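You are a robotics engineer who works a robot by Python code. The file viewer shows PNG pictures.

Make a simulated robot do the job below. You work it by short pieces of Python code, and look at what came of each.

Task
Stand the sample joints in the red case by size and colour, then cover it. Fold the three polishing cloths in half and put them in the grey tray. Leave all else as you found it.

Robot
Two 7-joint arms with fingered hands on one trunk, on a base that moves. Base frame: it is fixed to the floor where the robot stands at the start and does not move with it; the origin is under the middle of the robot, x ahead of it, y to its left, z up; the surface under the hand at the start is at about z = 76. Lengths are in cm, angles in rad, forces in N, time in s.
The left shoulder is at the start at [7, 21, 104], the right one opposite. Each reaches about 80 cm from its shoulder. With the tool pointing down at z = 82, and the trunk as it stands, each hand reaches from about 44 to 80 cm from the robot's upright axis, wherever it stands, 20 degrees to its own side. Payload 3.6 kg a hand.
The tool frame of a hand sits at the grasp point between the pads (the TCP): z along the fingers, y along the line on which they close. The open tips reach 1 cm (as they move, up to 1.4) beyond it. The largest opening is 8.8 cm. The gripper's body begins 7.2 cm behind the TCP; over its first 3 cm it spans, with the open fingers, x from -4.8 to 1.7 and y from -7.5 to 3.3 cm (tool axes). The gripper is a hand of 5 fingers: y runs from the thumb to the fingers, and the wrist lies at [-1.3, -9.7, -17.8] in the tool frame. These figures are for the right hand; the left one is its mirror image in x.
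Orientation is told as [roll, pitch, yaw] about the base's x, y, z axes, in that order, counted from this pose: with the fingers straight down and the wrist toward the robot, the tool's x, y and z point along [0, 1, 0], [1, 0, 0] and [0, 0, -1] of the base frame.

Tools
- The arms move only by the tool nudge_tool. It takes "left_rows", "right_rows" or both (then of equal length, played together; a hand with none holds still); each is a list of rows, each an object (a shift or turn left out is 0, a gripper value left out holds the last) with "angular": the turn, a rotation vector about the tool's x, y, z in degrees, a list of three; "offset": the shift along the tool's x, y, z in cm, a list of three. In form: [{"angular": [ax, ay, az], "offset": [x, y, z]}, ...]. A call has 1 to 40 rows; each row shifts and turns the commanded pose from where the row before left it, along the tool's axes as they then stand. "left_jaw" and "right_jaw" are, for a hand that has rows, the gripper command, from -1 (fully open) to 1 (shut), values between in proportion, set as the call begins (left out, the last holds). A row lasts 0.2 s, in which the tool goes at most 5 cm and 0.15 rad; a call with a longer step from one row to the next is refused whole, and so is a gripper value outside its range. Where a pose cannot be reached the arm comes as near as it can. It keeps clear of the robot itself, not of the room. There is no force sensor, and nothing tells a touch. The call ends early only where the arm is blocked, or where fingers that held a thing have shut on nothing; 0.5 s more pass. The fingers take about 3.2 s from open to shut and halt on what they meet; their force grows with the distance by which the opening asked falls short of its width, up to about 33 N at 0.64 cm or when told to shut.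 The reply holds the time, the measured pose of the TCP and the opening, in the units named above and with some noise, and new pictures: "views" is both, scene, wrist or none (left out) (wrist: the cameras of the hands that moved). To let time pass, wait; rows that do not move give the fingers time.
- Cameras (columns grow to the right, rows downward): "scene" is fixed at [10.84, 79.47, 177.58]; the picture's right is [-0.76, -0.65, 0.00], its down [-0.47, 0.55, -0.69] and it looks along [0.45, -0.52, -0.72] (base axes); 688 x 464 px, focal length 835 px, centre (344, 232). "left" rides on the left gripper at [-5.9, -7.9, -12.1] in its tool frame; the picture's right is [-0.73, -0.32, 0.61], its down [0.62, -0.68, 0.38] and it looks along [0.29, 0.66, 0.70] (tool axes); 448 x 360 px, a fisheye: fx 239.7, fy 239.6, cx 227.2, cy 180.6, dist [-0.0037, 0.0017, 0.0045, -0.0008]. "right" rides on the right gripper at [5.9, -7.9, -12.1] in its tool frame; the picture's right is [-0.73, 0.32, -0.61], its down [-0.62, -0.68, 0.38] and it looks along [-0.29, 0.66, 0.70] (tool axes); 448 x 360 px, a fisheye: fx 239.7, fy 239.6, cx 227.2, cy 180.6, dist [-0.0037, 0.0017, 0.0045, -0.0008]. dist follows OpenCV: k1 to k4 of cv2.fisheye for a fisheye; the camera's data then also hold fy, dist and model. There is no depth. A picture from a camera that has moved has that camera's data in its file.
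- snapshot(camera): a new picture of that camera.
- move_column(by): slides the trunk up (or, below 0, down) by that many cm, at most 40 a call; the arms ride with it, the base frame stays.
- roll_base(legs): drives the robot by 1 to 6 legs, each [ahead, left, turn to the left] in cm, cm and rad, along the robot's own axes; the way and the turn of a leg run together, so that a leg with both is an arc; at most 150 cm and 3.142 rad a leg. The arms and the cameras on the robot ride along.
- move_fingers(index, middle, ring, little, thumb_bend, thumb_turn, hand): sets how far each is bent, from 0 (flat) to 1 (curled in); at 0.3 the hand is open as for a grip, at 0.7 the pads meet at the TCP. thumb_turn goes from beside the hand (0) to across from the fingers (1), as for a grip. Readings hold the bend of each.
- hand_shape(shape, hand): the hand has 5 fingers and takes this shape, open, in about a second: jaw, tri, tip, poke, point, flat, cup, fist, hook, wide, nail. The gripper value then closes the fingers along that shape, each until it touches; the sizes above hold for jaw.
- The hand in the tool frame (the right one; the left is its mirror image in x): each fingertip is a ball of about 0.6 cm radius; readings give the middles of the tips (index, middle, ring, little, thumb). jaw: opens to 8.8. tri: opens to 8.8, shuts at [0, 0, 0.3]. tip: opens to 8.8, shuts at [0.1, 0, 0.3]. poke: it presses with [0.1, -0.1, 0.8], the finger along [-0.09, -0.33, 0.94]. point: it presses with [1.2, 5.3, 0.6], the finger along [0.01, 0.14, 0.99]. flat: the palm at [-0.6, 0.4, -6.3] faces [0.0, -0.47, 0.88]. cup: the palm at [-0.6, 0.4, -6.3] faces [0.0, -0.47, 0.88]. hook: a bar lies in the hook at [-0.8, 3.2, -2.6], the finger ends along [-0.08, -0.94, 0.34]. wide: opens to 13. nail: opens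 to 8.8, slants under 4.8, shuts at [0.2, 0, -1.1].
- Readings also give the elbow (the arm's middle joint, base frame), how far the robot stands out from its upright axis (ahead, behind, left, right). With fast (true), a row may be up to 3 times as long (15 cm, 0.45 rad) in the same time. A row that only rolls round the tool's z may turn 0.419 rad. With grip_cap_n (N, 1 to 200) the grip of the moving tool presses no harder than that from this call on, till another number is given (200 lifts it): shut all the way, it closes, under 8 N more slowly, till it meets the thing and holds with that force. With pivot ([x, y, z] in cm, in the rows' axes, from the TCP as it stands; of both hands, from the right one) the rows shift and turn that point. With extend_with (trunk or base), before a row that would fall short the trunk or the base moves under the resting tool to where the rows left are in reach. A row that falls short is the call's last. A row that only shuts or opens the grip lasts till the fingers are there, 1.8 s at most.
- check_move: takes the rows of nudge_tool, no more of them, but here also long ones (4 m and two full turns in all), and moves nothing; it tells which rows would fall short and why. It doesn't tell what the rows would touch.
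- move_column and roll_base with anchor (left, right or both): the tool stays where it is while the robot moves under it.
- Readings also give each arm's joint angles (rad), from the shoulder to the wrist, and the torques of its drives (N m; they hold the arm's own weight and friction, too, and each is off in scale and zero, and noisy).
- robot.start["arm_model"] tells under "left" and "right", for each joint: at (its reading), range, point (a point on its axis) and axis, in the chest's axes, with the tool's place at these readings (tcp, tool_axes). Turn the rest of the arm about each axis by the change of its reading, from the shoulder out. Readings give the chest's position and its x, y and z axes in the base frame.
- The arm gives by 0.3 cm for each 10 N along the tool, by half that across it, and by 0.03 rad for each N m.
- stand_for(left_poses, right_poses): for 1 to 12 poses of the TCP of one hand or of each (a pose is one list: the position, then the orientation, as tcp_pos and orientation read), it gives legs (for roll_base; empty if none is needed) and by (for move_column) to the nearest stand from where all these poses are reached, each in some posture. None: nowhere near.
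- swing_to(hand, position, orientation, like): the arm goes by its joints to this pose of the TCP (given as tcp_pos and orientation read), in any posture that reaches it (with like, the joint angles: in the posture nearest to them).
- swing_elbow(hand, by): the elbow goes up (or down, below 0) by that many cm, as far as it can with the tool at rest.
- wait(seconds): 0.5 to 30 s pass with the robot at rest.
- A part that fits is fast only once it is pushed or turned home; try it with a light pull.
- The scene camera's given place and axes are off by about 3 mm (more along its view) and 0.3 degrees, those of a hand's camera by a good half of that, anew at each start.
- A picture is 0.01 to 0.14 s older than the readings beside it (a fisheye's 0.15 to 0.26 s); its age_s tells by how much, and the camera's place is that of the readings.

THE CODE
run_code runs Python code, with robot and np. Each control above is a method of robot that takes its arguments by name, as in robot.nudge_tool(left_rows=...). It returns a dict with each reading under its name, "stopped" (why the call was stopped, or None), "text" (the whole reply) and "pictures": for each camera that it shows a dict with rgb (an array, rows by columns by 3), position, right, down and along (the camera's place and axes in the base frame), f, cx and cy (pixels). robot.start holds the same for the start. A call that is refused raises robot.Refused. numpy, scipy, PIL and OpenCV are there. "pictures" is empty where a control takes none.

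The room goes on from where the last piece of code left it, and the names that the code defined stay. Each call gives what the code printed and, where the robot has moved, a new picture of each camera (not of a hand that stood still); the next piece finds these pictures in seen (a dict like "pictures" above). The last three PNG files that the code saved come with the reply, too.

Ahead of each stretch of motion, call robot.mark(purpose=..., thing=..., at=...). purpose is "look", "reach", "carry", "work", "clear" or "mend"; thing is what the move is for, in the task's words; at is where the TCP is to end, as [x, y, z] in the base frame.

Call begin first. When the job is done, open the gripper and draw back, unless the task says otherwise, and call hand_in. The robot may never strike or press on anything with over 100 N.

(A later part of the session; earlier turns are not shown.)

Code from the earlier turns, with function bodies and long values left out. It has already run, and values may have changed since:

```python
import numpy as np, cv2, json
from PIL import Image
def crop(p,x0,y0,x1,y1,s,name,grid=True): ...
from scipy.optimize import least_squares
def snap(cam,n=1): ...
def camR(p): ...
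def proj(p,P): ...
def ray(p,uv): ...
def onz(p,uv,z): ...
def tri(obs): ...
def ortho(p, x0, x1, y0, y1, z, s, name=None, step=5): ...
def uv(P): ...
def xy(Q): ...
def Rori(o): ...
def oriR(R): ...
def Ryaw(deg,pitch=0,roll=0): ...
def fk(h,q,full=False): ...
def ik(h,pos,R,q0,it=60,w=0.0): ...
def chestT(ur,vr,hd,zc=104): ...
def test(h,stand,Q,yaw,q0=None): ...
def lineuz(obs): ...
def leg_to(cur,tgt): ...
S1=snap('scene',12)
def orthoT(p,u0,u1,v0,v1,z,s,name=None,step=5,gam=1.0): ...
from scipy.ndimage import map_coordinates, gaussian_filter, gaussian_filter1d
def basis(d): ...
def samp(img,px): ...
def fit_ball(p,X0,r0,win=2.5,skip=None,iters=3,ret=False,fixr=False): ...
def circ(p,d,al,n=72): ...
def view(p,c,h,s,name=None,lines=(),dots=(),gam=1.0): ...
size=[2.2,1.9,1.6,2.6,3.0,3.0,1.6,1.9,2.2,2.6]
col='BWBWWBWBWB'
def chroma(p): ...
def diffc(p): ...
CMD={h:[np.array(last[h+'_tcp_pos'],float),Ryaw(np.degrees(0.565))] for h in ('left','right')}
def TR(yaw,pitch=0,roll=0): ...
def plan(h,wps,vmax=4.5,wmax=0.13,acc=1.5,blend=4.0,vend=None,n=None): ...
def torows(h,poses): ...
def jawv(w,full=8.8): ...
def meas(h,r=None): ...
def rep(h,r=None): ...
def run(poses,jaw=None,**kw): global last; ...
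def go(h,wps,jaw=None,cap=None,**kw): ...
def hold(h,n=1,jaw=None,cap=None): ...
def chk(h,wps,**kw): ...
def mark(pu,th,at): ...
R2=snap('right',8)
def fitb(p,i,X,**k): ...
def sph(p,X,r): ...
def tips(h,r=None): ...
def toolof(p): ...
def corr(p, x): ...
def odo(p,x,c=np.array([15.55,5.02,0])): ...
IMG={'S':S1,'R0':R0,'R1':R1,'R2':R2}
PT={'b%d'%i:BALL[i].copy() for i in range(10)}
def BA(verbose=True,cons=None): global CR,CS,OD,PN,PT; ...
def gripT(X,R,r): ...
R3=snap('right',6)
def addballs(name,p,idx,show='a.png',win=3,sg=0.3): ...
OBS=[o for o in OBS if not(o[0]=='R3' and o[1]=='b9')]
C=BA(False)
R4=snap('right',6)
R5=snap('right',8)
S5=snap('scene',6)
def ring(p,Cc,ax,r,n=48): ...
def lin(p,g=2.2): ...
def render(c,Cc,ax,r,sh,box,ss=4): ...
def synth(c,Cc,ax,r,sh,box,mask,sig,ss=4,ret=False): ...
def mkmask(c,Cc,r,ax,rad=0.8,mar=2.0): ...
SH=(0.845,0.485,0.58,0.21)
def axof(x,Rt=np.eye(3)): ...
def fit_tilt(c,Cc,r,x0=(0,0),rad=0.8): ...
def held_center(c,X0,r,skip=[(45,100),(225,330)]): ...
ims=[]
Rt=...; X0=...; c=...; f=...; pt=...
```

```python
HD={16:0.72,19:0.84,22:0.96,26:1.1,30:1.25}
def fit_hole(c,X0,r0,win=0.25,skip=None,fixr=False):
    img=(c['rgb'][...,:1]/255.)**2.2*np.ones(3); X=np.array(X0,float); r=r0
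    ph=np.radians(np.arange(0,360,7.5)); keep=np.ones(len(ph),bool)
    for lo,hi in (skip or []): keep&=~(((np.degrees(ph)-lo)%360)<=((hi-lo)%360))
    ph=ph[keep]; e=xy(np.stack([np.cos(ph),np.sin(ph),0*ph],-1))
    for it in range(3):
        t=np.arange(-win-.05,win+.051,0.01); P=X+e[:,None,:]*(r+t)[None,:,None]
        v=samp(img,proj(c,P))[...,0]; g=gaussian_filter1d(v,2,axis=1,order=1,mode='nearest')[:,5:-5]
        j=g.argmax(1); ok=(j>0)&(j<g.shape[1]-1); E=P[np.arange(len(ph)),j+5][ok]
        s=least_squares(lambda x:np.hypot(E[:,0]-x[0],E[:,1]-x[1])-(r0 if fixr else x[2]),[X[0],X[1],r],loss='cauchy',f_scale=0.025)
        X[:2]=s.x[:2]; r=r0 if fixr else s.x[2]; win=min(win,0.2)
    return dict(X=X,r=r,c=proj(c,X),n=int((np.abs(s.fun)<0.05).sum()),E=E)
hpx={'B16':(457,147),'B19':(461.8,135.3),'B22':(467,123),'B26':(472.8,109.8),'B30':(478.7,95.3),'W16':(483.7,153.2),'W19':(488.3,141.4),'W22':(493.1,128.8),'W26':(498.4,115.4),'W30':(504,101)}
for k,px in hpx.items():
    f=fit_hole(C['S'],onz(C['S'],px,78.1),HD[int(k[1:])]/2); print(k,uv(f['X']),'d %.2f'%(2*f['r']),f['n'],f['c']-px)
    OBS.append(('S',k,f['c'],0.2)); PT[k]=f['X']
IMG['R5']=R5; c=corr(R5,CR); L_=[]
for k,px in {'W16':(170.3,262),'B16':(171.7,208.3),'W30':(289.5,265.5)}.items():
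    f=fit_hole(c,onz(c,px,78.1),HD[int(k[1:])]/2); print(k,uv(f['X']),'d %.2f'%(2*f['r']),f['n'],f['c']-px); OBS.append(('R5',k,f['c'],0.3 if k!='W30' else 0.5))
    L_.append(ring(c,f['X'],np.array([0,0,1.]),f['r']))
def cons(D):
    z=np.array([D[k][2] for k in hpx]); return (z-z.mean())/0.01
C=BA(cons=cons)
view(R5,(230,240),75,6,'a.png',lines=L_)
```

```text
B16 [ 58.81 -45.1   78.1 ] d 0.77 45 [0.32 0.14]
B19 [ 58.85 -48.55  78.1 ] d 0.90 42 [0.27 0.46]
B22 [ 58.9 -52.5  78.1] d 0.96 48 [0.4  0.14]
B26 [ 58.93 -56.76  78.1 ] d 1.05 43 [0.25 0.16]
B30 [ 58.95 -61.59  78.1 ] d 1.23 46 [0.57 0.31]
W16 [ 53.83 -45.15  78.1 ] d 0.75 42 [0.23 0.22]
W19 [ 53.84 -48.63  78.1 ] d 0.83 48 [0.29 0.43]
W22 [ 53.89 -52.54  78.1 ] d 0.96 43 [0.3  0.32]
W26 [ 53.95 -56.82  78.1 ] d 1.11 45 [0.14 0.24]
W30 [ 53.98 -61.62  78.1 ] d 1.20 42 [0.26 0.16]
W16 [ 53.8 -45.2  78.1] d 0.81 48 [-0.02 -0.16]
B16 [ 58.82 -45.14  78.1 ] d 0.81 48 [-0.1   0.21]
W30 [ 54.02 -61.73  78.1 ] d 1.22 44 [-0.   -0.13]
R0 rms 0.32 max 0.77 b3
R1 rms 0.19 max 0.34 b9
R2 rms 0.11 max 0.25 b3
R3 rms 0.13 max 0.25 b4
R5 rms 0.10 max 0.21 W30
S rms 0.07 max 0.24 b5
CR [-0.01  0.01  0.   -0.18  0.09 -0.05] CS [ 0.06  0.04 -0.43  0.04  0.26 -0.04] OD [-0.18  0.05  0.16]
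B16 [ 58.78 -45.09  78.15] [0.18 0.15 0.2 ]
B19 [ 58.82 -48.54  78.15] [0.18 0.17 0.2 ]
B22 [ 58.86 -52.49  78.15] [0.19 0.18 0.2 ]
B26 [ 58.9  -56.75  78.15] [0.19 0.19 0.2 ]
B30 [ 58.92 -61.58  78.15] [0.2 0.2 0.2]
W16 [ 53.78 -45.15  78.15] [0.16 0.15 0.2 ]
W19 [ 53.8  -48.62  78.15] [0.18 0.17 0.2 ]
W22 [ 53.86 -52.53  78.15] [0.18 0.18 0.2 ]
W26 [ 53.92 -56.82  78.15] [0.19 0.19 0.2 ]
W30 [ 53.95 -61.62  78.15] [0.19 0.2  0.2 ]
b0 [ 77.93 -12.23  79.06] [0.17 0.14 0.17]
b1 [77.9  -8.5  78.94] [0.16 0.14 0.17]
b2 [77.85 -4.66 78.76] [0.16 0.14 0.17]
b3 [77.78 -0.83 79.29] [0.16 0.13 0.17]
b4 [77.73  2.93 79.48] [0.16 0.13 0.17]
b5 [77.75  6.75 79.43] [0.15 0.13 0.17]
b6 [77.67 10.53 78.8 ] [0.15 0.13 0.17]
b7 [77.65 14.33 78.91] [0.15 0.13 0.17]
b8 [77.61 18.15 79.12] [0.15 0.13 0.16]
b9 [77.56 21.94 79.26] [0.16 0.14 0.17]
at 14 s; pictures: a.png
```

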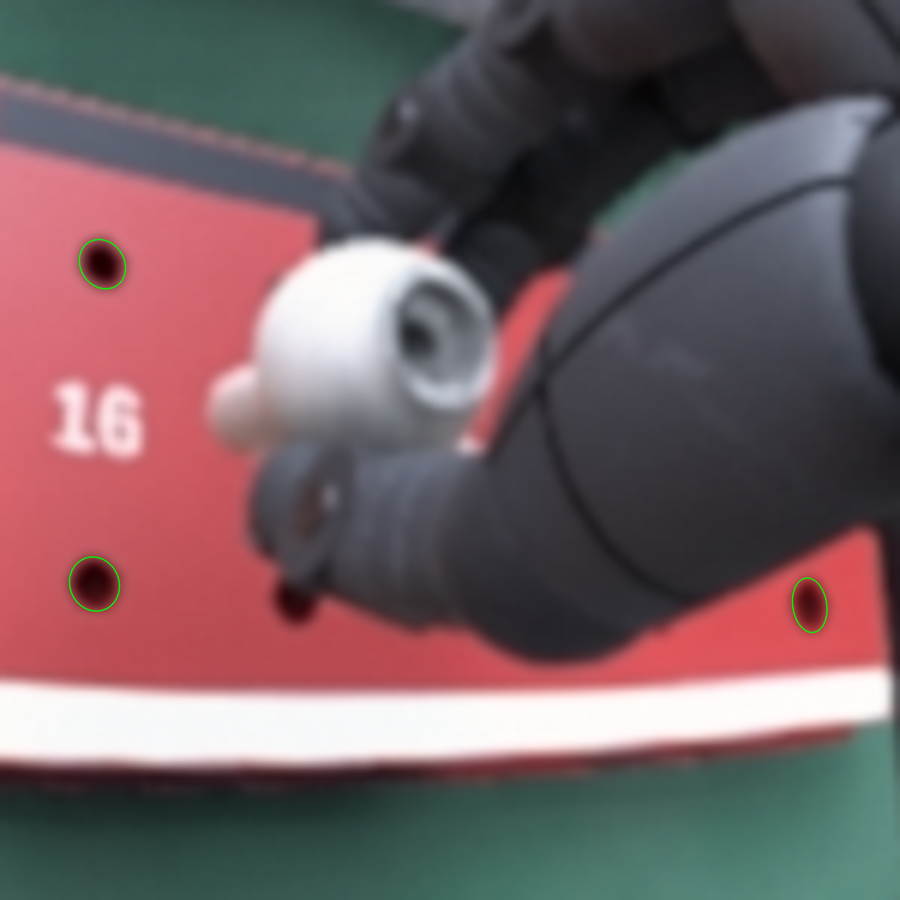

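```python
def fit_stem(c,Cc,ax0,r,L,rs):
    # the stem's end: fit its outline (end arc and both sides), with the axis free
    img=(c['rgb']/255.)**2.2*255; img=np.sqrt(img)*16 if False else img
    a0=uv(ax0); x=np.degrees([np.arctan(a0[0]/a0[2]),np.arctan(a0[1]/a0[2])])
    def outline(x,rs_):
        ax=axof(x); T=Cc-ax*L; v=T-c['position']; w=v-ax*(v@ax); w/=np.linalg.norm(w); s=np.cross(ax,w)
        ph=np.radians(np.arange(-90,91,10.)); N=-np.cos(ph)[:,None]*w+np.sin(ph)[:,None]*s
        P=T+rs_*N; t=np.arange(0.1,1.2,0.1)
        P=np.vstack([P,T+rs_*s+t[:,None]*ax,T-rs_*s+t[:,None]*ax]); N=np.vstack([N,np.tile(s,(len(t),1)),np.tile(-s,(len(t),1))])
        return P,N
    for it in range(3):
        P,N=outline(x,rs); px=proj(c,P); n=proj(c,P+0.01*N)-px; n/=np.linalg.norm(n,axis=1,keepdims=True)
        cc=proj(c,Cc); rp=r/np.linalg.norm(Cc-c['position'])*c['f']; vis=np.linalg.norm(px-cc,axis=1)>rp+1.5
        w_=3.0 if it==0 else 2.0; t=np.arange(-w_-1,w_+1.01,0.1)
        v=samp(img,px[:,None,:]+n[:,None,:]*t[None,:,None]); g=np.linalg.norm(gaussian_filter1d(v,5,axis=1,order=1,mode='nearest'),axis=-1)[:,10:-10]
        j=g.argmax(1); ok=vis&(j>0)&(j<g.shape[1]-1); E=px+n*t[j+10][:,None]
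        s=least_squares(lambda y:np.r_[((proj(c,outline(y[:2],y[2])[0])-E)*n).sum(1)[ok],(y[2]-rs)/0.03*0.3],np.r_[x,rs],loss='cauchy',f_scale=0.4); x=s.x[:2]
    return dict(x=x,ax=axof(x),tip=Cc-axof(x)*L,rs=s.x[2],E=E[ok],n=int((np.abs(s.fun)<0.6).sum()),out=proj(c,outline(x,s.x[2])[0][:19]))
SK=[(62,118),(252,30)]
c=corr(R5,CR); pt,Rt=toolof(R5); Cc,f=held_center(c,pt+Rt@np.array([0.03,0.1,0.22]),1.3,skip=SK)
fs=fit_stem(c,Cc,np.array([0,0,1.]),1.3,2.9,0.47); print('centre',Rt.T@(Cc-pt),f['n'],'stem',fs['x'],fs['rs'],fs['n'],'tip',Rt.T@(fs['tip']-pt),'socket tilt',fit_tilt(c,Cc,1.3))
view(R5,f['c'],32,10,'a.png',lines=[sph(c,Cc,1.3),fs['out']],dots=list(f['edge'][::2])+list(fs['E']))
tipT=Rt.T@(fs['tip']-pt)
Rn=TR(-30); T=PT['W26']+[0,0,0.6]-Rn@tipT; err=pt-CMD['right'][0]
go('right',[(T-err+[0,0,1.0],Rn,1.0),(T-err,Rn)],acc=1.2,vend=0.7)
R6=snap('right',8); S6=snap('scene',6)
view(R6,(190,225),110,4,'b.png',gam=0.8)
```

```text
centre [0.04 0.1  0.23] 31 stem [-0.34  2.56] 0.5660570094440586 23 tip [-0.06  0.19  3.12] socket tilt (array([-1.34, -2.85]), np.float64(0.09391409570109557))
right t 16.4 stop None uv [ 53.73 -56.7   81.83] err [-0.18 -0.14  0.03] rot err [-0.23  0.04 -0.08] w 1.93 chest z 104.03
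   tips [[0.75, 1.39, 0.35], [-0.77, 1.38, 0.24], [-2.2, -0.25, -5.5], [-3.1, -0.55, -5.92], [-0.04, -1.76, 0.2]] q [1.63, 2.278, -1.731, 1.986, -1.997, 0.915, -2.555] tau [-3.21, -1.5, 6.75, 0.25, -0.17, -0.6, -0.04]
at 16 s; pictures: scene, right, a.png, b.png
```

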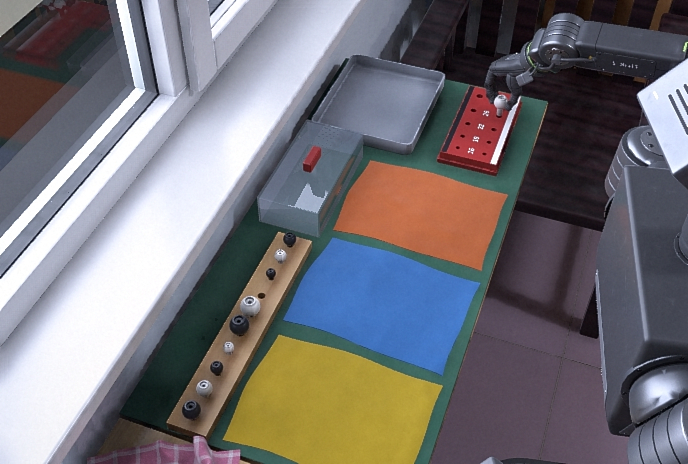

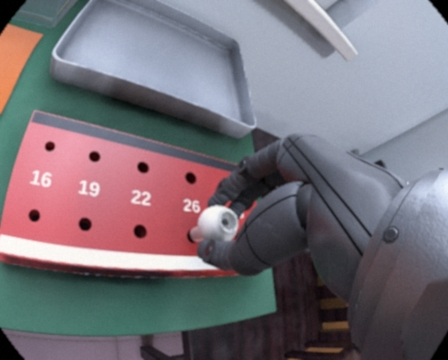

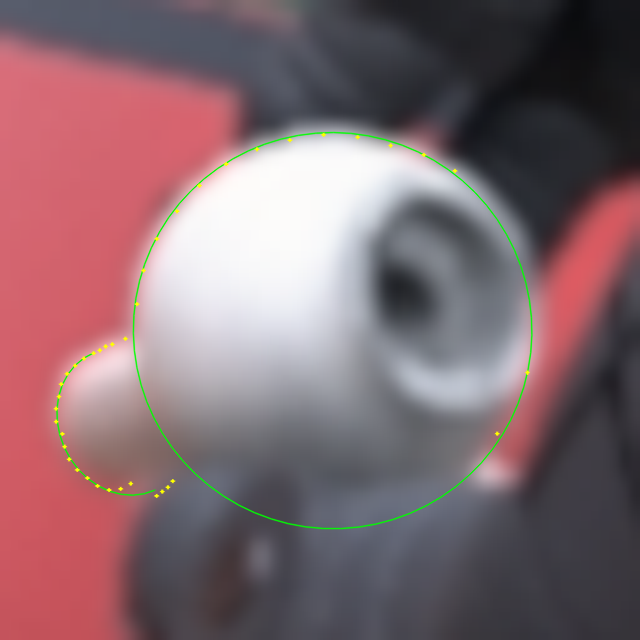

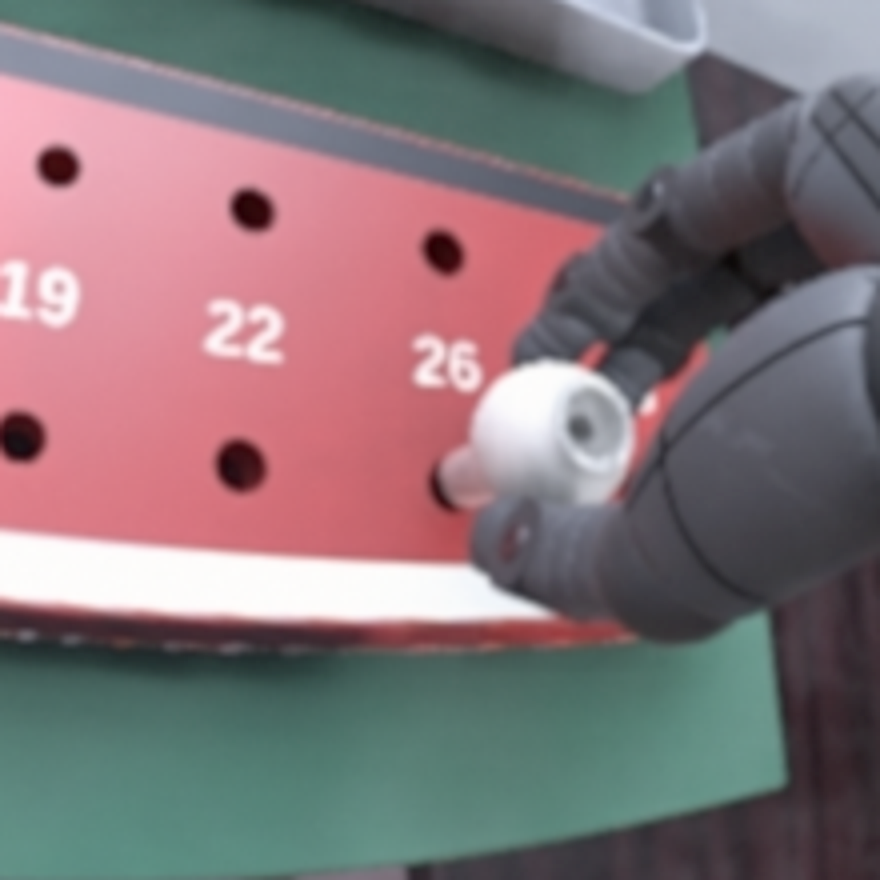

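```python
HD={16:0.8,19:0.9,22:1.0,26:1.12,30:1.24}
def addholes(name,p,keys,sg=0.3):
    IMG[name]=p; c=corr(p,CR); L_=[]
    for k in keys:
        f=fit_hole(c,PT[k],HD[int(k[1:])]/2,win=0.3); print(k,'d',uv(f['X']-PT[k]),'dia %.2f'%(2*f['r']),f['n'])
        if f['n']>=38: OBS.append((name,k,f['c'],sg))
addholes('R6',R6,['B16','B19','B22','B26','W16','W19','W22'])
C=BA(False,cons=cons); print(CR)
for k in hpx: print(k,uv(PT[k]))
c=C['R6']; pt,Rt=toolof(R6)
Cc,f=held_center(c,pt+Rt@np.array([0.03,0.1,0.22]),1.3,skip=SK)
fs=fit_stem(c,Cc,np.array([0,0,1.]),1.3,2.9,0.5); print('centre',Rt.T@(Cc-pt),f['n'],'stem',fs['x'],fs['rs'],fs['n'],'tip',Rt.T@(fs['tip']-pt),'socket tilt',fit_tilt(c,Cc,1.3))
print('tip-hole',uv(fs['tip']-PT['W26']),'centre-hole',uv(Cc-PT['W26']))
up=np.array([0,0,1.])
a=view(R6,f['c']-[8,0],32,10,lines=[sph(c,Cc,1.3),fs['out'],(ring(c,PT['W26'],up,0.56),(0,255,255))],dots=list(fs['E']))
b=view(R6,f['c']-[8,0],32,10)
Image.fromarray(np.hstack([a,b])).save('a.png')
cs=C['S']; 
a=view(S6,proj(cs,Cc)+[0,5],20,16,lines=[sph(cs,Cc,1.3),ring(cs,fs['tip'],up,0.5),(ring(cs,PT['W26'],up,0.56),(0,255,255))]); b=view(S6,proj(cs,Cc)+[0,5],20,16)
Image.fromarray(np.hstack([a,b])).save('b.png')
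```

```text
B16 d [-0.18 -0.17  0.  ] dia 0.80 48
B19 d [-0.16 -0.18  0.  ] dia 0.90 48
B22 d [-0.15 -0.09  0.  ] dia 1.00 48
B26 d [-0.1  -0.08  0.  ] dia 1.12 48
W16 d [-0.13 -0.18  0.  ] dia 0.80 48
W19 d [-0.1  -0.15  0.  ] dia 0.91 48
W22 d [-0.1 -0.1  0. ] dia 1.01 48
[-0.   -0.01  0.03 -0.24  0.07 -0.01]
B16 [ 58.77 -45.21  77.98]
B19 [ 58.82 -48.7   77.98]
B22 [ 58.86 -52.61  77.98]
B26 [ 58.91 -56.91  77.98]
B30 [ 58.91 -61.74  77.98]
W16 [ 53.76 -45.27  77.98]
W19 [ 53.8  -48.75  77.98]
W22 [ 53.85 -52.66  77.98]
W26 [ 53.9  -56.96  77.98]
W30 [ 53.93 -61.79  77.98]
centre [0.05 0.11 0.22] 32 stem [-0.36  3.11] 0.5624593073525765 25 tip [-0.07  0.21  3.12] socket tilt (array([-0.61, -1.78]), np.float64(0.08561579320074048))
tip-hole [-0.02  0.08  0.73] centre-hole [-0.03  0.24  3.63]
at 16 s; pictures: a.png, b.png
```

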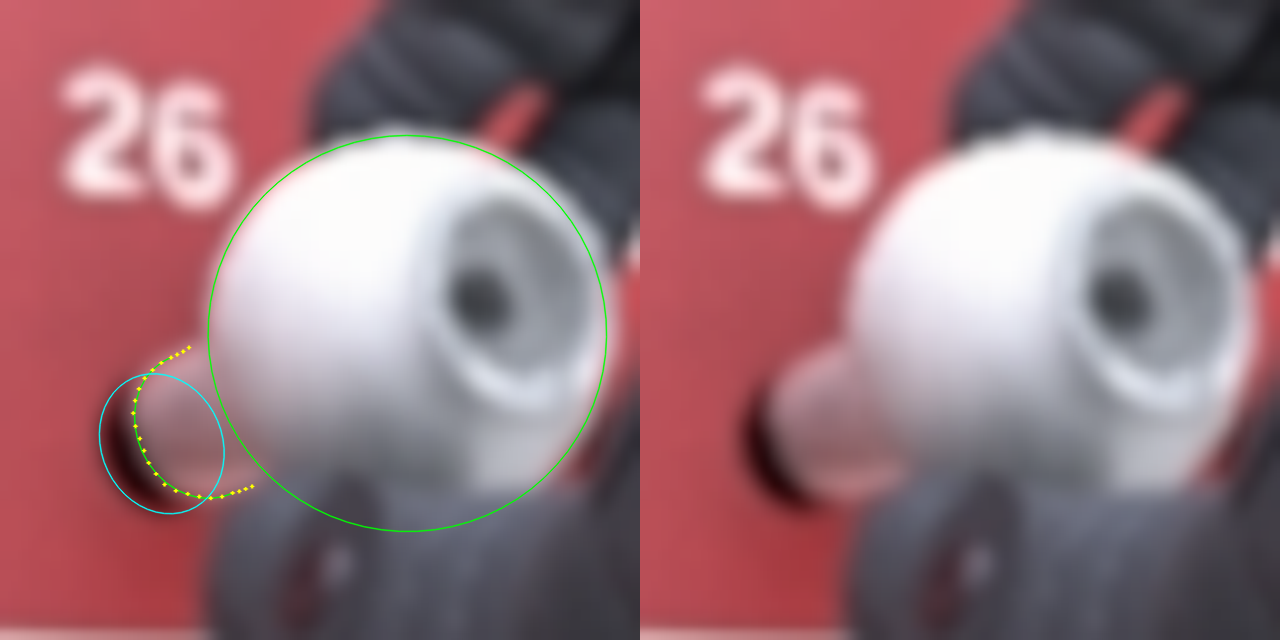

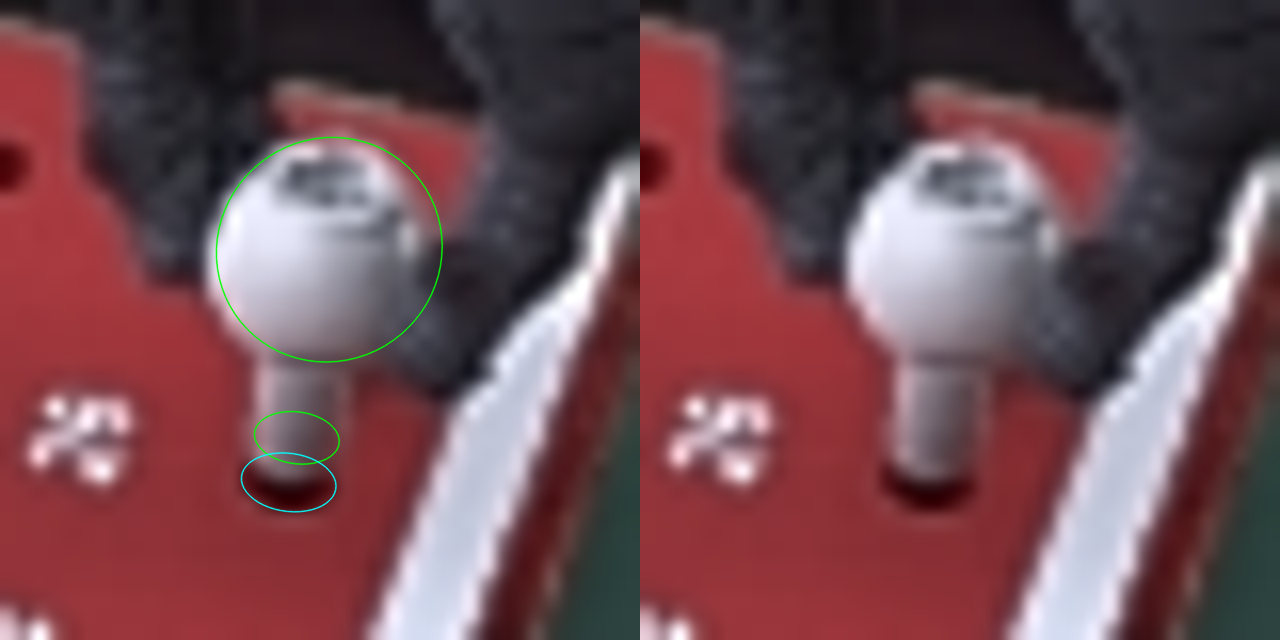

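```python
R6b=snap('right',16); S6b=snap('scene',16)
def chan(p,box,s,name):
    x0,y0,x1,y1=box; a=p['rgb'][y0:y1,x0:x1].astype(float)
    Y=a@[.299,.587,.114]; out=[]
    for z in (Y,a[...,1],a[...,0]):
        lo,hi=np.percentile(z,[2,75]); z=np.clip((z-lo)/(hi-lo),0,1)
        out.append(cv2.resize((z*255).astype(np.uint8),None,fx=s,fy=s,interpolation=cv2.INTER_CUBIC))
    Image.fromarray(np.hstack(out)).save(name)
chan(R6b,(182,214,216,250),13,'a.png'); chan(R5,(182,214,216,250),13,'b.png')
cs=C['S']; print(proj(cs,Cc),proj(cs,fs['tip']),proj(cs,PT['W26']))
print(S6b['rgb'][104:119,492:507,1])
print(S5['rgb'][124:138,470:485,1])
chan(S6b,(488,90,514,122),16,'c.png')
```

```text
[501.07 101.11] [499.05 112.86] [498.54 115.64]
[[ 60  58 164 202 195 189 182 172 163 148 134 116 100  83  85]
 [ 57  53  84 194 184 177 170 162 154 138 122 109  92  79  82]
 [ 52  51  57 129 164 162 153 146 136 119 108  97  82  82  67]
 [ 52  53  51  62 113 140 130 124 113 104  95  82  69  69  79]
 [ 52  53  54  48  61 125 101  83  79  73  68  66  60  56  55]
 [ 51  51  51  47  62 151 141 115  99  83  72  43  38  46  40]
 [ 52  50  50  48  63 158 131 110  85  68  78  40  40  44  44]
 [ 50  49  48  48  64 148 122 101  79  67  69  42  45  49  50]
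 [ 50  50  49  50  83 134 117  94  76  61  72  48  42  42  43]
 [ 49  48  47  48  80 125 108  81  65  55  62  46  44  42  43]
 [ 52  50  49  50  65 130 106  79  61  55  56  46  44  44  42]
 [ 49  47  47  53  23  64  96  87  57  41  52  46  44  46  40]
 [ 48  48  48  53  20   4  14  15   8  15  45  45  43  42  40]
 [ 48  47  47  51  57  30   6   1  14  35  47  43  44  41  53]
 [ 49  48  48  49  53  54  58  60  56  49  44  43  44  41  68]]
[[ 66  66  92 198 194 189 181 173 164 146 133 119 103  84  87]
 [ 69  62  68 142 179 178 168 161 148 136 125 110  94  76  86]
 [ 62  60  58  74 136 159 149 142 134 120 108  90  78  67  74]
 [ 60  60  60  58  70 120 143 120 114 102  85  80 103  78  64]
 [ 60  61  61  60  74 176 198 165 134 116  95 162 250 109  49]
 [ 60  62  62  60  75 182 181 153 128 112  88 130 168  73  66]
 [ 60  61  60  59  76 193 176 148 127 107  88  78  67  54  61]
 [ 60  60  60  58  86 228 170 140 122 101  90  75  56  56  56]
 [ 60  60  60  57  86 228 162 132 115  96  91  74  57  56  56]
 [ 60  60  60  58  87 226 161 129 109  94  95  64  57  57  56]
 [ 60  60  59  58  61 125 156 127 102  90  79  59  56  56  56]
 [ 58  59  59  56  61  66  70  73  69  63  59  56  56  55  55]
 [ 59  59  57  68 130 128  96  82  70  54  56  55  55  55  55]
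 [ 58  58  61 122 225 132 229 212 173  68  54  56  55  54  54]]
at 16 s; pictures: a.png, b.png, c.png
```

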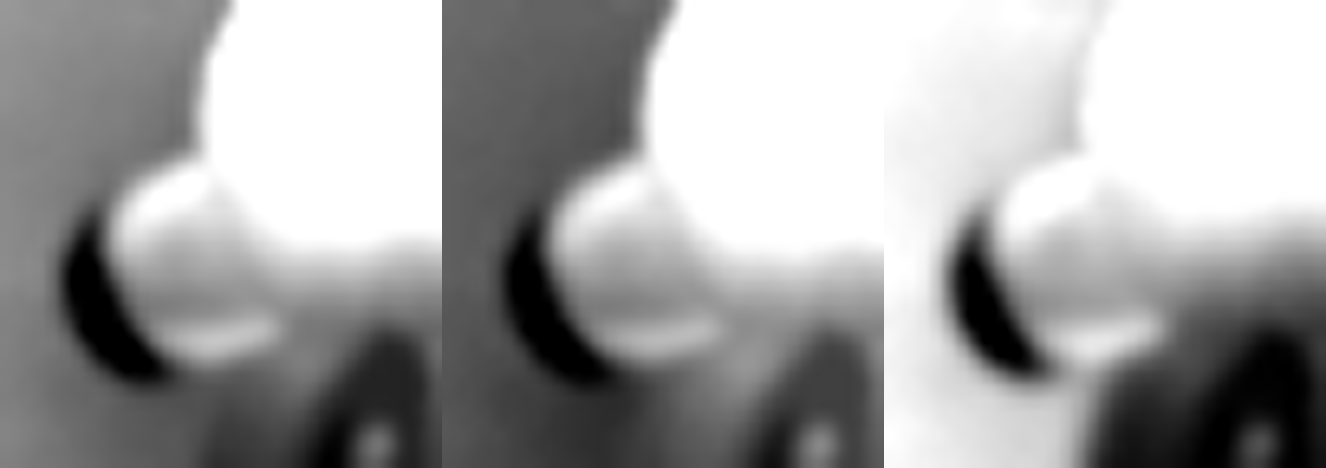

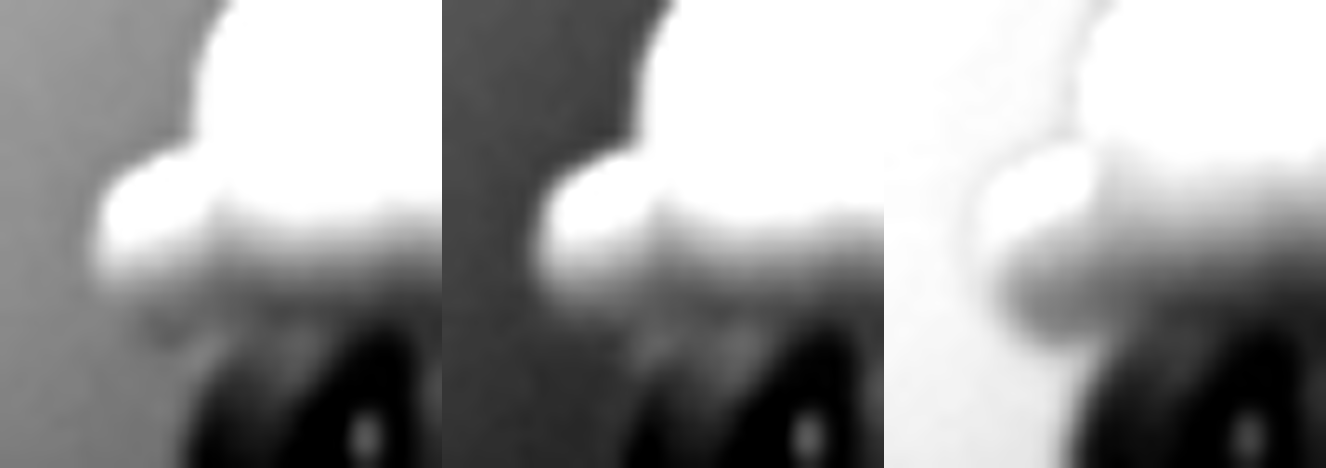

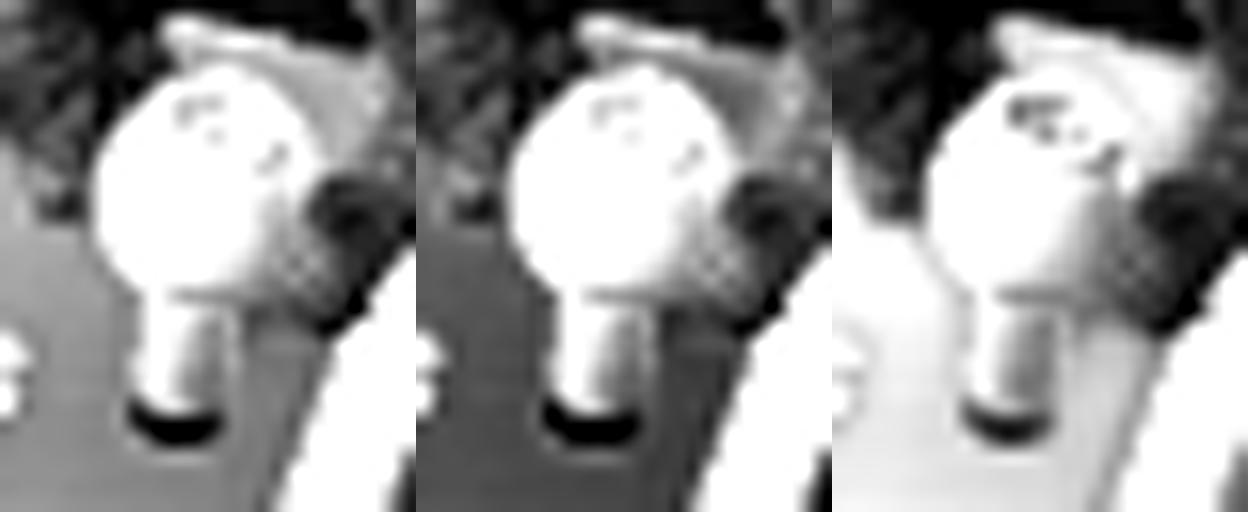

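```python
def green(p,ch=1):
    q=dict(p); q['rgb']=np.repeat(p['rgb'][...,ch:ch+1],3,-1); return q
def withimg(c,p):
    q=dict(c); q['rgb']=p['rgb']; return q
ims=[]
for S_,R_ in ((S5,R5),(S6b,R6b)):
    cs=withimg(C['S'],S_); c=corr(R_,CR); pt,Rt=toolof(R_)
    Cc,f=held_center(c,pt+Rt@np.array([0.03,0.1,0.22]),1.3,skip=SK)
    g=fit_ball(lin(green(cs)),Cc,1.3,win=1.6,skip=[(60,120),(245,30)],fixr=True)
    print('scene centre - predicted',g['c']-proj(cs,Cc),g['n'],g['mad'])
    Cs=cs['position']+g['d']*np.linalg.norm(Cc-cs['position'])
    for L in (2.6,2.75,2.9,3.05):
        a=fit_stem(green(c),Cc,up,1.3,L,0.53); b=fit_stem(green(cs),Cs,up,1.3,L,0.53)
        print(L,'wrist',a['x'],round(a['rs'],3),a['n'],'scene',b['x'],round(b['rs'],3),b['n'])
        if L==2.9: ims.append(view(S_,g['c']+[0,5],16,18,lines=[sph(cs,Cs,1.3),b['out']],dots=list(b['E'])+list(g['edge'])))
Image.fromarray(np.hstack(ims)).save('a.png')
```

```text
scene centre - predicted [-0.52  0.57] 25 0.09847876599429152
2.6 wrist [ 2.33 -1.34] 0.567 18 scene [ -3.4  -12.22] 0.316 24
2.75 wrist [1.11 0.88] 0.573 18 scene [-4.21 -5.27] 0.317 25
2.9 wrist [0.09 2.76] 0.578 18 scene [-0.69  0.57] 0.512 20
3.05 wrist [-0.89  4.42] 0.584 18 scene [ -0.9  -34.38] 0.286 23
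scene centre - predicted [-0.62  0.75] 30 0.0969080222441416
2.6 wrist [ 1.6  -1.19] 0.538 26 scene [  0.83 -12.33] 0.439 25
2.75 wrist [0.54 1.1 ] 0.546 26 scene [ 0.9  -2.28] 0.513 25
2.9 wrist [-0.3   2.96] 0.551 26 scene [0.48 2.84] 0.526 25
3.05 wrist [-1.06  4.6 ] 0.557 26 scene [-0.78  6.65] 0.504 27
at 16 s; pictures: a.png
```

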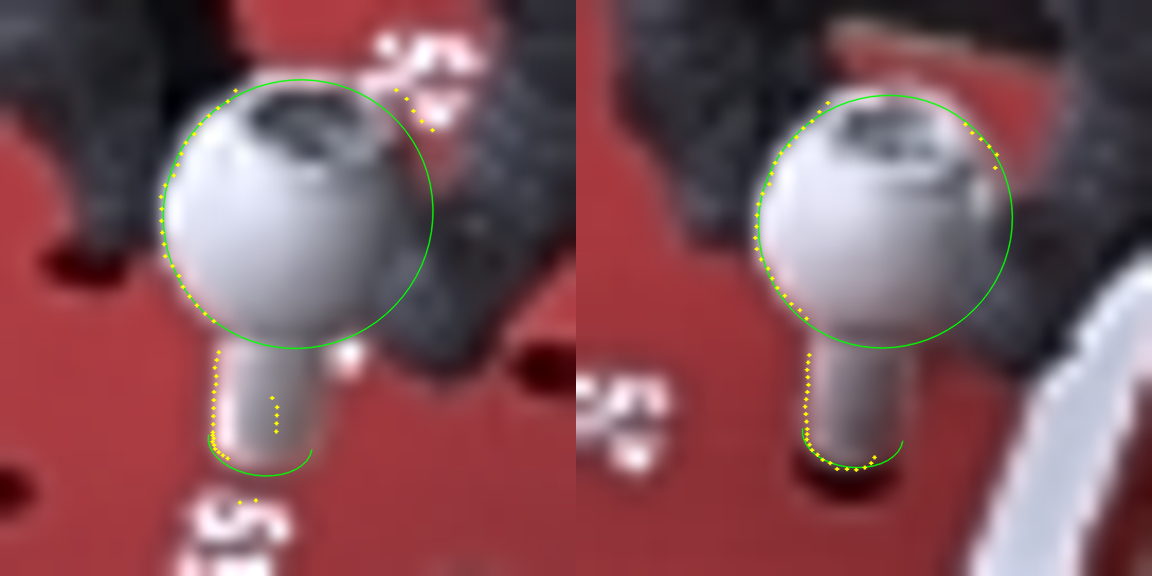

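```python
C=BA(True,cons=cons)
for nm,S_,R_ in (('R5',S5,R5),('R6',S6b,R6b)):
    cs=withimg(C['S'],S_); c=withimg(C[nm],R_); pt,Rt=toolof(R_)
    print(nm,'cam corr',uv(c['position']-corr(R_,CR)['position']))
    Cc,f=held_center(c,pt+Rt@np.array([0.03,0.1,0.22]),1.3,skip=SK)
    f2=fit_ball(lin(c),Cc,1.3,skip=[(75,105),(252,30)]); print('dist by size',1.29/np.sin(f2['al']),np.linalg.norm(Cc-c['position']))
    g=fit_ball(lin(green(cs)),Cc,1.3,win=1.6,skip=[(60,120),(245,30)],fixr=True)
    print('scene centre - predicted',g['c']-proj(cs,Cc),'per cm of depth',proj(cs,Cc+f['d'])-proj(cs,Cc))
# the same left-arc fit on the white joints in the rack, as a check of its bias
for i in (3,4,8):
    g=fit_ball(lin(green(C['S'])),PT['b%d'%i],size[i]/2,win=1.6,skip=[(60,120),(245,30)],fixr=True); print(i,g['c']-proj(C['S'],PT['b%d'%i]))
```

```text
R0 rms 0.32 max 0.77 b3
R1 rms 0.18 max 0.34 b3
R2 rms 0.12 max 0.25 b3
R3 rms 0.13 max 0.25 b1
R5 rms 0.16 max 0.30 W30
R6 rms 0.06 max 0.14 B16
S rms 0.08 max 0.25 b5
CR [-0.   -0.01  0.03 -0.24  0.07 -0.01] CS [ 0.07  0.05 -0.44  0.03  0.25  0.03] OD [-0.2   0.06  0.17]
B16 [ 58.77 -45.21  77.98] [0.15 0.13 0.16]
B19 [ 58.82 -48.7   77.98] [0.15 0.13 0.16]
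B22 [ 58.86 -52.61  77.98] [0.16 0.14 0.16]
B26 [ 58.91 -56.91  77.98] [0.17 0.15 0.16]
B30 [ 58.91 -61.74  77.98] [0.17 0.17 0.16]
W16 [ 53.76 -45.27  77.98] [0.14 0.12 0.16]
W19 [ 53.8  -48.75  77.98] [0.14 0.13 0.16]
W22 [ 53.85 -52.66  77.98] [0.15 0.13 0.16]
W26 [ 53.9  -56.96  77.98] [0.16 0.15 0.16]
W30 [ 53.93 -61.79  77.98] [0.16 0.16 0.16]
b0 [ 77.93 -12.22  79.03] [0.16 0.14 0.17]
b1 [77.9  -8.5  78.92] [0.16 0.13 0.17]
b2 [77.86 -4.66 78.74] [0.16 0.13 0.17]
b3 [77.79 -0.83 79.26] [0.16 0.13 0.17]
b4 [77.75  2.94 79.45] [0.15 0.13 0.17]
b5 [77.76  6.76 79.41] [0.15 0.13 0.17]
b6 [77.69 10.54 78.78] [0.15 0.13 0.17]
b7 [77.67 14.34 78.88] [0.15 0.13 0.16]
b8 [77.64 18.16 79.1 ] [0.15 0.13 0.16]
b9 [77.59 21.95 79.23] [0.15 0.14 0.17]
R5 cam corr [-0.03 -0.03 -0.02]
dist by size 15.485372996817087 15.700778717673764
scene centre - predicted [-0.82  0.56] per cm of depth [-1.27  1.27]
R6 cam corr [0.03 0.02 0.02]
dist by size 15.617240842292228 15.743470323386264
scene centre - predicted [-0.39  0.74] per cm of depth [-1.16  1.27]
3 [-0.19  0.07]
4 [-0.24  0.3 ]
8 [0.06 0.16]
at 16 s; pictures: none, as the robot has not moved
```

```python
p0=CMD['right'][0].copy(); Rn=CMD['right'][1]
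d=xy([0.03,-0.11,0])
run({'right':[(p0+d+[0,0,-z],Rn) for z in (0.25,0.5,0.7,0.85,1.0)]})
def state(key,r,L,rs,name='a.png',X0=None,n=6):
    R_=snap('right',n); c=corr(R_,CR); pt,Rt=toolof(R_)
    Cc,f=held_center(c,pt+Rt@(np.array([0.03,0.1,0.22]) if X0 is None else X0),r,skip=SK)
    fs=fit_stem(c,Cc,up,r,L,rs)
    print('centre',Rt.T@(Cc-pt),f['n'],'stem',fs['x'],round(fs['rs'],3),fs['n'],'socket tilt',fit_tilt(c,Cc,r)[0])
    print('tip-hole',uv(fs['tip']-PT[key]),'centre-hole',uv(Cc-PT[key]))
    a=view(R_,f['c']-[8,0],32,8,lines=[sph(c,Cc,r),fs['out'],(ring(c,PT[key],up,HD[int(key[1:])]/2),(0,255,255))],dots=list(fs['E']),gam=0.8)
    b=view(R_,f['c']-[8,0],32,8,gam=0.8); S_=snap('scene',n)
    e=view(S_,proj(C['S'],Cc)+[0,4],16,16,gam=0.8)
    Image.fromarray(np.hstack([a,b,e])).save(name)
    return R_,Cc,fs
R7,Cc,fs=state('W26',1.3,2.85,0.53)
```

```text
right t 17.8 stop None uv [ 53.77 -56.83  80.86] err [-0.17 -0.16  0.06] rot err [-0.23  0.04 -0.08] w 1.85 chest z 104.03
   tips [[0.75, 1.39, 0.35], [-0.73, 1.36, 0.4], [-2.2, -0.25, -5.5], [-3.1, -0.55, -5.92], [-0.08, -1.88, 0.3]] q [1.63, 2.272, -1.763, 1.977, -2.018, 0.887, -2.543] tau [-2.97, -2.75, 6.13, 0.0, -0.17, -0.63, 0.01]
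centre [0.01 0.05 0.24] 33 stem [-2.48  6.94] 0.567 14 socket tilt [-0.52  1.12]
tip-hole [ 0.04 -0.23 -0.2 ] centre-hole [-0.08  0.11  2.63]
at 18 s; pictures: scene, right, a.png
```

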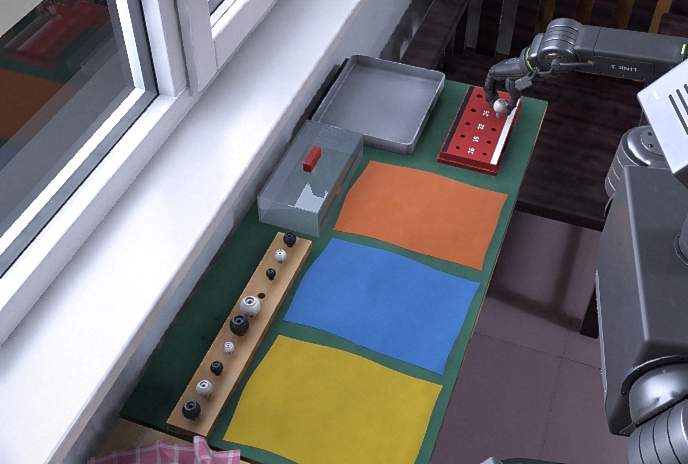

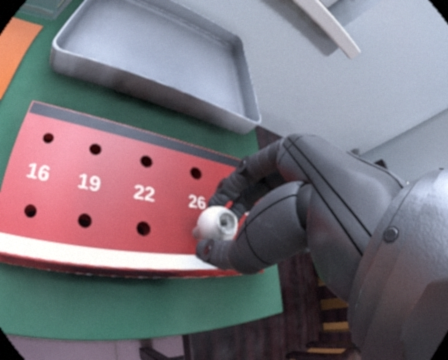

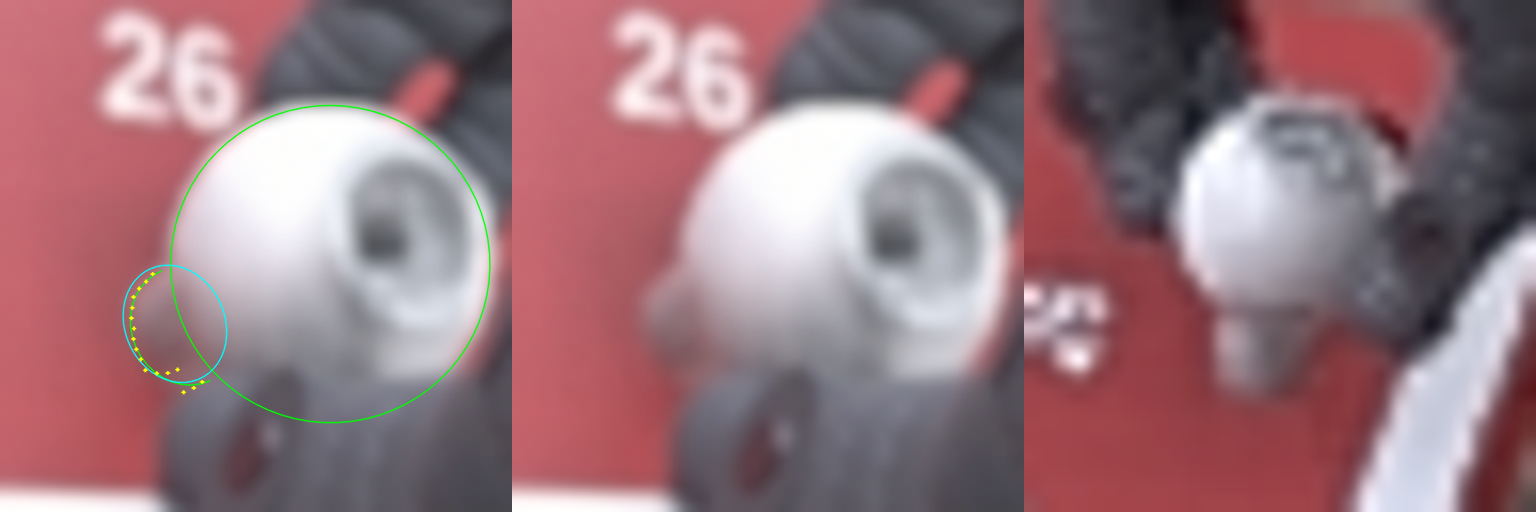

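```python
p0=CMD['right'][0].copy(); d=xy([0.05,-0.08,0])
run({'right':[(p0+d+[0,0,-z],Rn) for z in (0.25,0.5,0.7,0.85)]})
R8,Cc,fs=state('W26',1.3,2.7,0.53)
```

```text
right t 18.9 stop None uv [ 53.81 -56.88  80.06] err [-0.18 -0.13  0.11] rot err [-0.23  0.04 -0.08] w 1.85 chest z 104.03
   tips [[0.75, 1.39, 0.35], [-0.73, 1.36, 0.4], [-2.2, -0.25, -5.5], [-3.1, -0.55, -5.92], [-0.04, -1.9, 0.31]] q [1.63, 2.265, -1.791, 1.969, -2.033, 0.864, -2.532] tau [-3.26, -2.73, 6.67, -0.79, -0.19, -0.71, 0.05]
centre [-0.02  0.04  0.23] 33 stem [2.87 0.  ] 0.496 13 socket tilt [-0.55 -0.24]
tip-hole [-0.2   0.04 -0.86] centre-hole [-0.06  0.04  1.84]
at 19 s; pictures: scene, right, a.png
```

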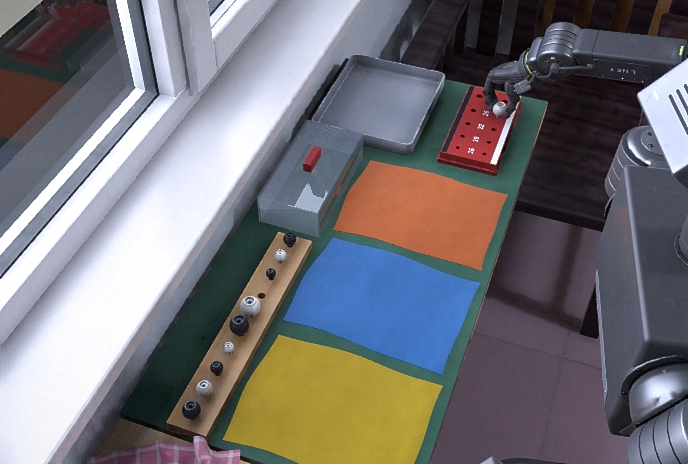

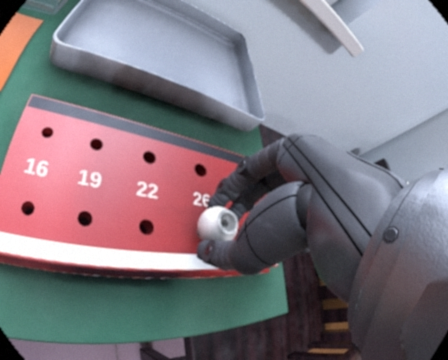

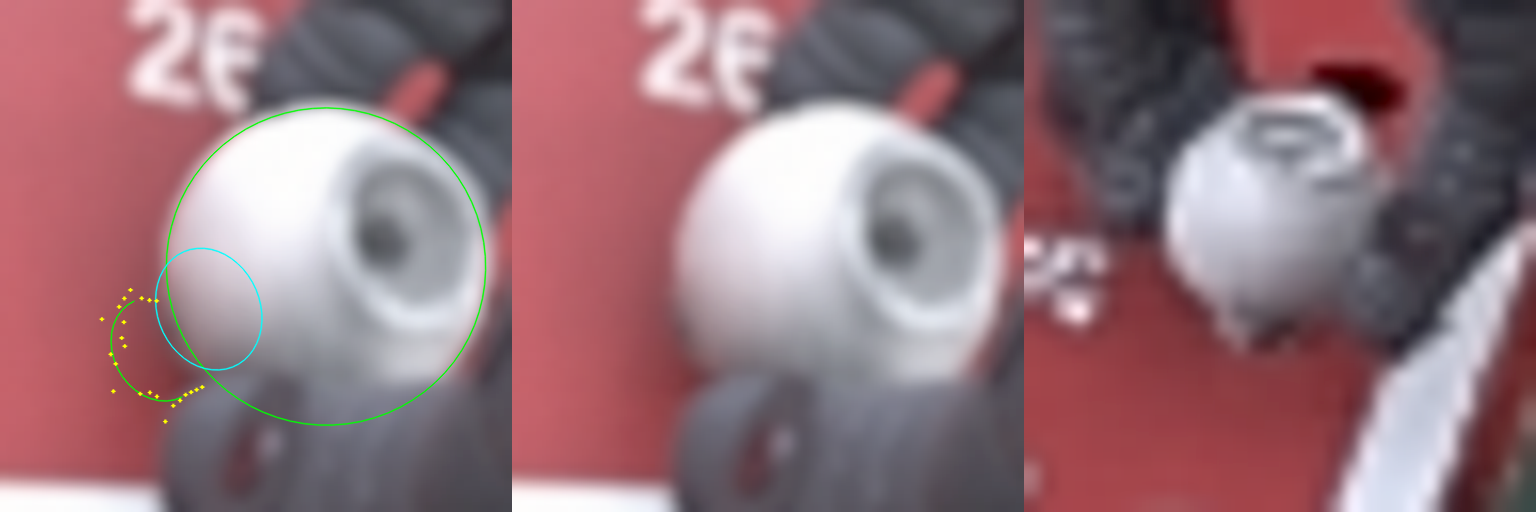

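```python
p0=CMD['right'][0].copy(); d=xy([0.03,-0.02,0])
run({'right':[(p0+d+[0,0,-z],Rn) for z in (0.2,0.4)]})
R9,Cc,fs=state('W26',1.3,2.7,0.53)
```

```text
right t 19.5 stop None uv [ 53.82 -56.89  79.81] err [-0.2  -0.12  0.26] rot err [-0.25 -0.07 -0.08] w 1.85 chest z 104.04
   tips [[0.72, 1.26, 0.27], [-0.73, 1.36, 0.4], [-2.2, -0.25, -5.5], [-3.1, -0.55, -5.92], [-0.04, -1.9, 0.31]] q [1.63, 2.264, -1.799, 1.965, -2.039, 0.855, -2.529] tau [-4.26, -2.72, 4.4, -0.05, -0.07, -0.47, 0.03]
centre [-0.06  0.06  0.2 ] 33 stem [-0.74  0.17] 0.614 12 socket tilt [-1.49  0.54]
tip-hole [-0.02 -0.02 -1.08] centre-hole [-0.05 -0.02  1.62]
at 20 s; pictures: scene, a.png
```

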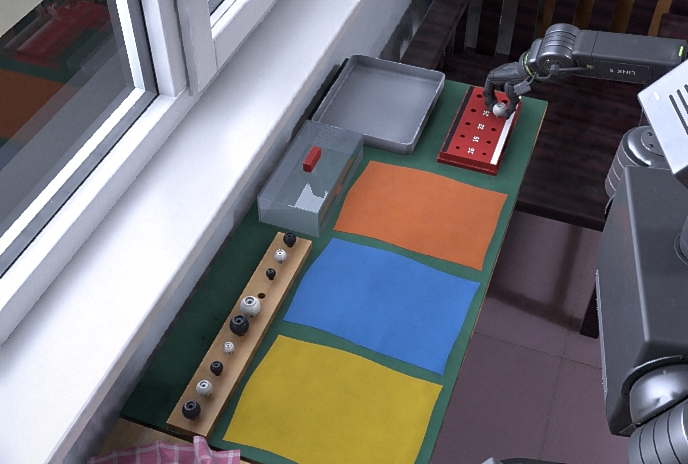

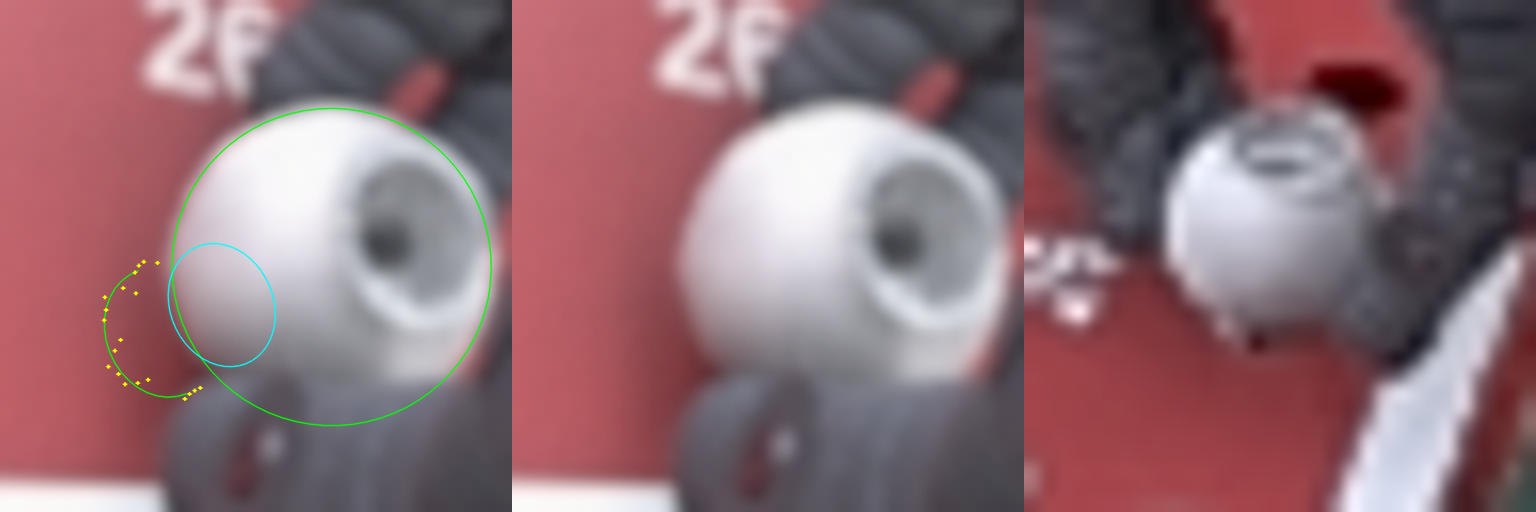

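```python
ERR_RACK=xy([-0.13,-0.15,0.09]); ERR_CASE=xy([-0.18,-0.14,0.06])
NAME=lambda i:'%s %d sample joint'%('white' if col[i]=='W' else 'black',round(size[i]*10))
KEY=lambda i:'%s%d'%(col[i],round(size[i]*10))
def release_and_reach(prev,i,yaw,op=None):
    op=op or max(size[prev]+1.2,size[i]+1.8)
    p0,R0_=CMD['right']; mark('clear',NAME(prev),p0+[0,0,5])
    hold('right',1,jaw=jawv(op))
    Rn=TR(yaw); T=gripT(PT['b%d'%i],Rn,size[i]/2)-ERR_RACK
    mark('reach',NAME(i),T)
    go('right',[(p0+[0,0,5.5],R0_,2.8),(T+[0,0,6],Rn,3.0),(T,Rn)],acc=1.3,vend=0.7)
def look_grip(i,name='a.png'):
    R_=snap('right',5); c=corr(R_,CR); pt,Rt=toolof(R_); X=PT['b%d'%i]; r=size[i]/2
    f=fit_ball(lin(c),X,r*0.99,win=3,skip=[(70,110),(255,290)],fixr=True)
    Xs=onz(c,f['c'],X[2]); print('seen - known',uv(Xs-X),f['n'],'ball in tool',Rt.T@(Xs-pt))
    d=gripT(Xs,Rt,r)-pt; print('to go',uv(d))
    view(R_,(215,225),60,5,name,lines=[sph(c,Xs,r)],gam=0.7)
    return d
release_and_reach(3,4,12)
d=look_grip(4)
S_=snap('scene',4); view(S_,(485,120),45,8,'b.png')
```

```text
right t 21.3 stop None uv [ 53.86 -56.91  79.61] err [-0.16 -0.15  0.06] rot err [-0.23  0.04 -0.08] w 4.79 chest z 104.03
   tips [[0.75, 2.88, 0.29], [-0.69, 3.02, 0.31], [-2.03, -0.66, -4.79], [-3.1, -0.83, -5.27], [0.04, -3.13, 0.34]] q [1.63, 2.262, -1.805, 1.963, -2.042, 0.852, -2.527] tau [-3.53, -2.12, 6.82, 0.2, -0.23, -0.56, 0.04]
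right t 26.7 stop None uv [77.64  2.88 79.62] err [-0.19 -0.14  0.01] rot err [-0.3   0.15 -0.2 ] w 4.79 chest z 103.72
   tips [[0.75, 2.88, 0.29], [-0.69, 3.02, 0.31], [-2.12, -0.56, -4.58], [-3.0, -0.72, -5.23], [0.04, -3.13, 0.34]] q [1.628, 0.543, -1.843, 1.635, -2.182, 1.091, -1.813] tau [12.08, -0.36, 6.55, -1.95, -0.34, -0.27, -0.03]
seen - known [-0.01 -0.05  0.  ] 48 ball in tool [0.02 0.12 0.18]
to go [ 0.07 -0.02  0.07]
at 27 s; pictures: scene, right, a.png, b.png
```

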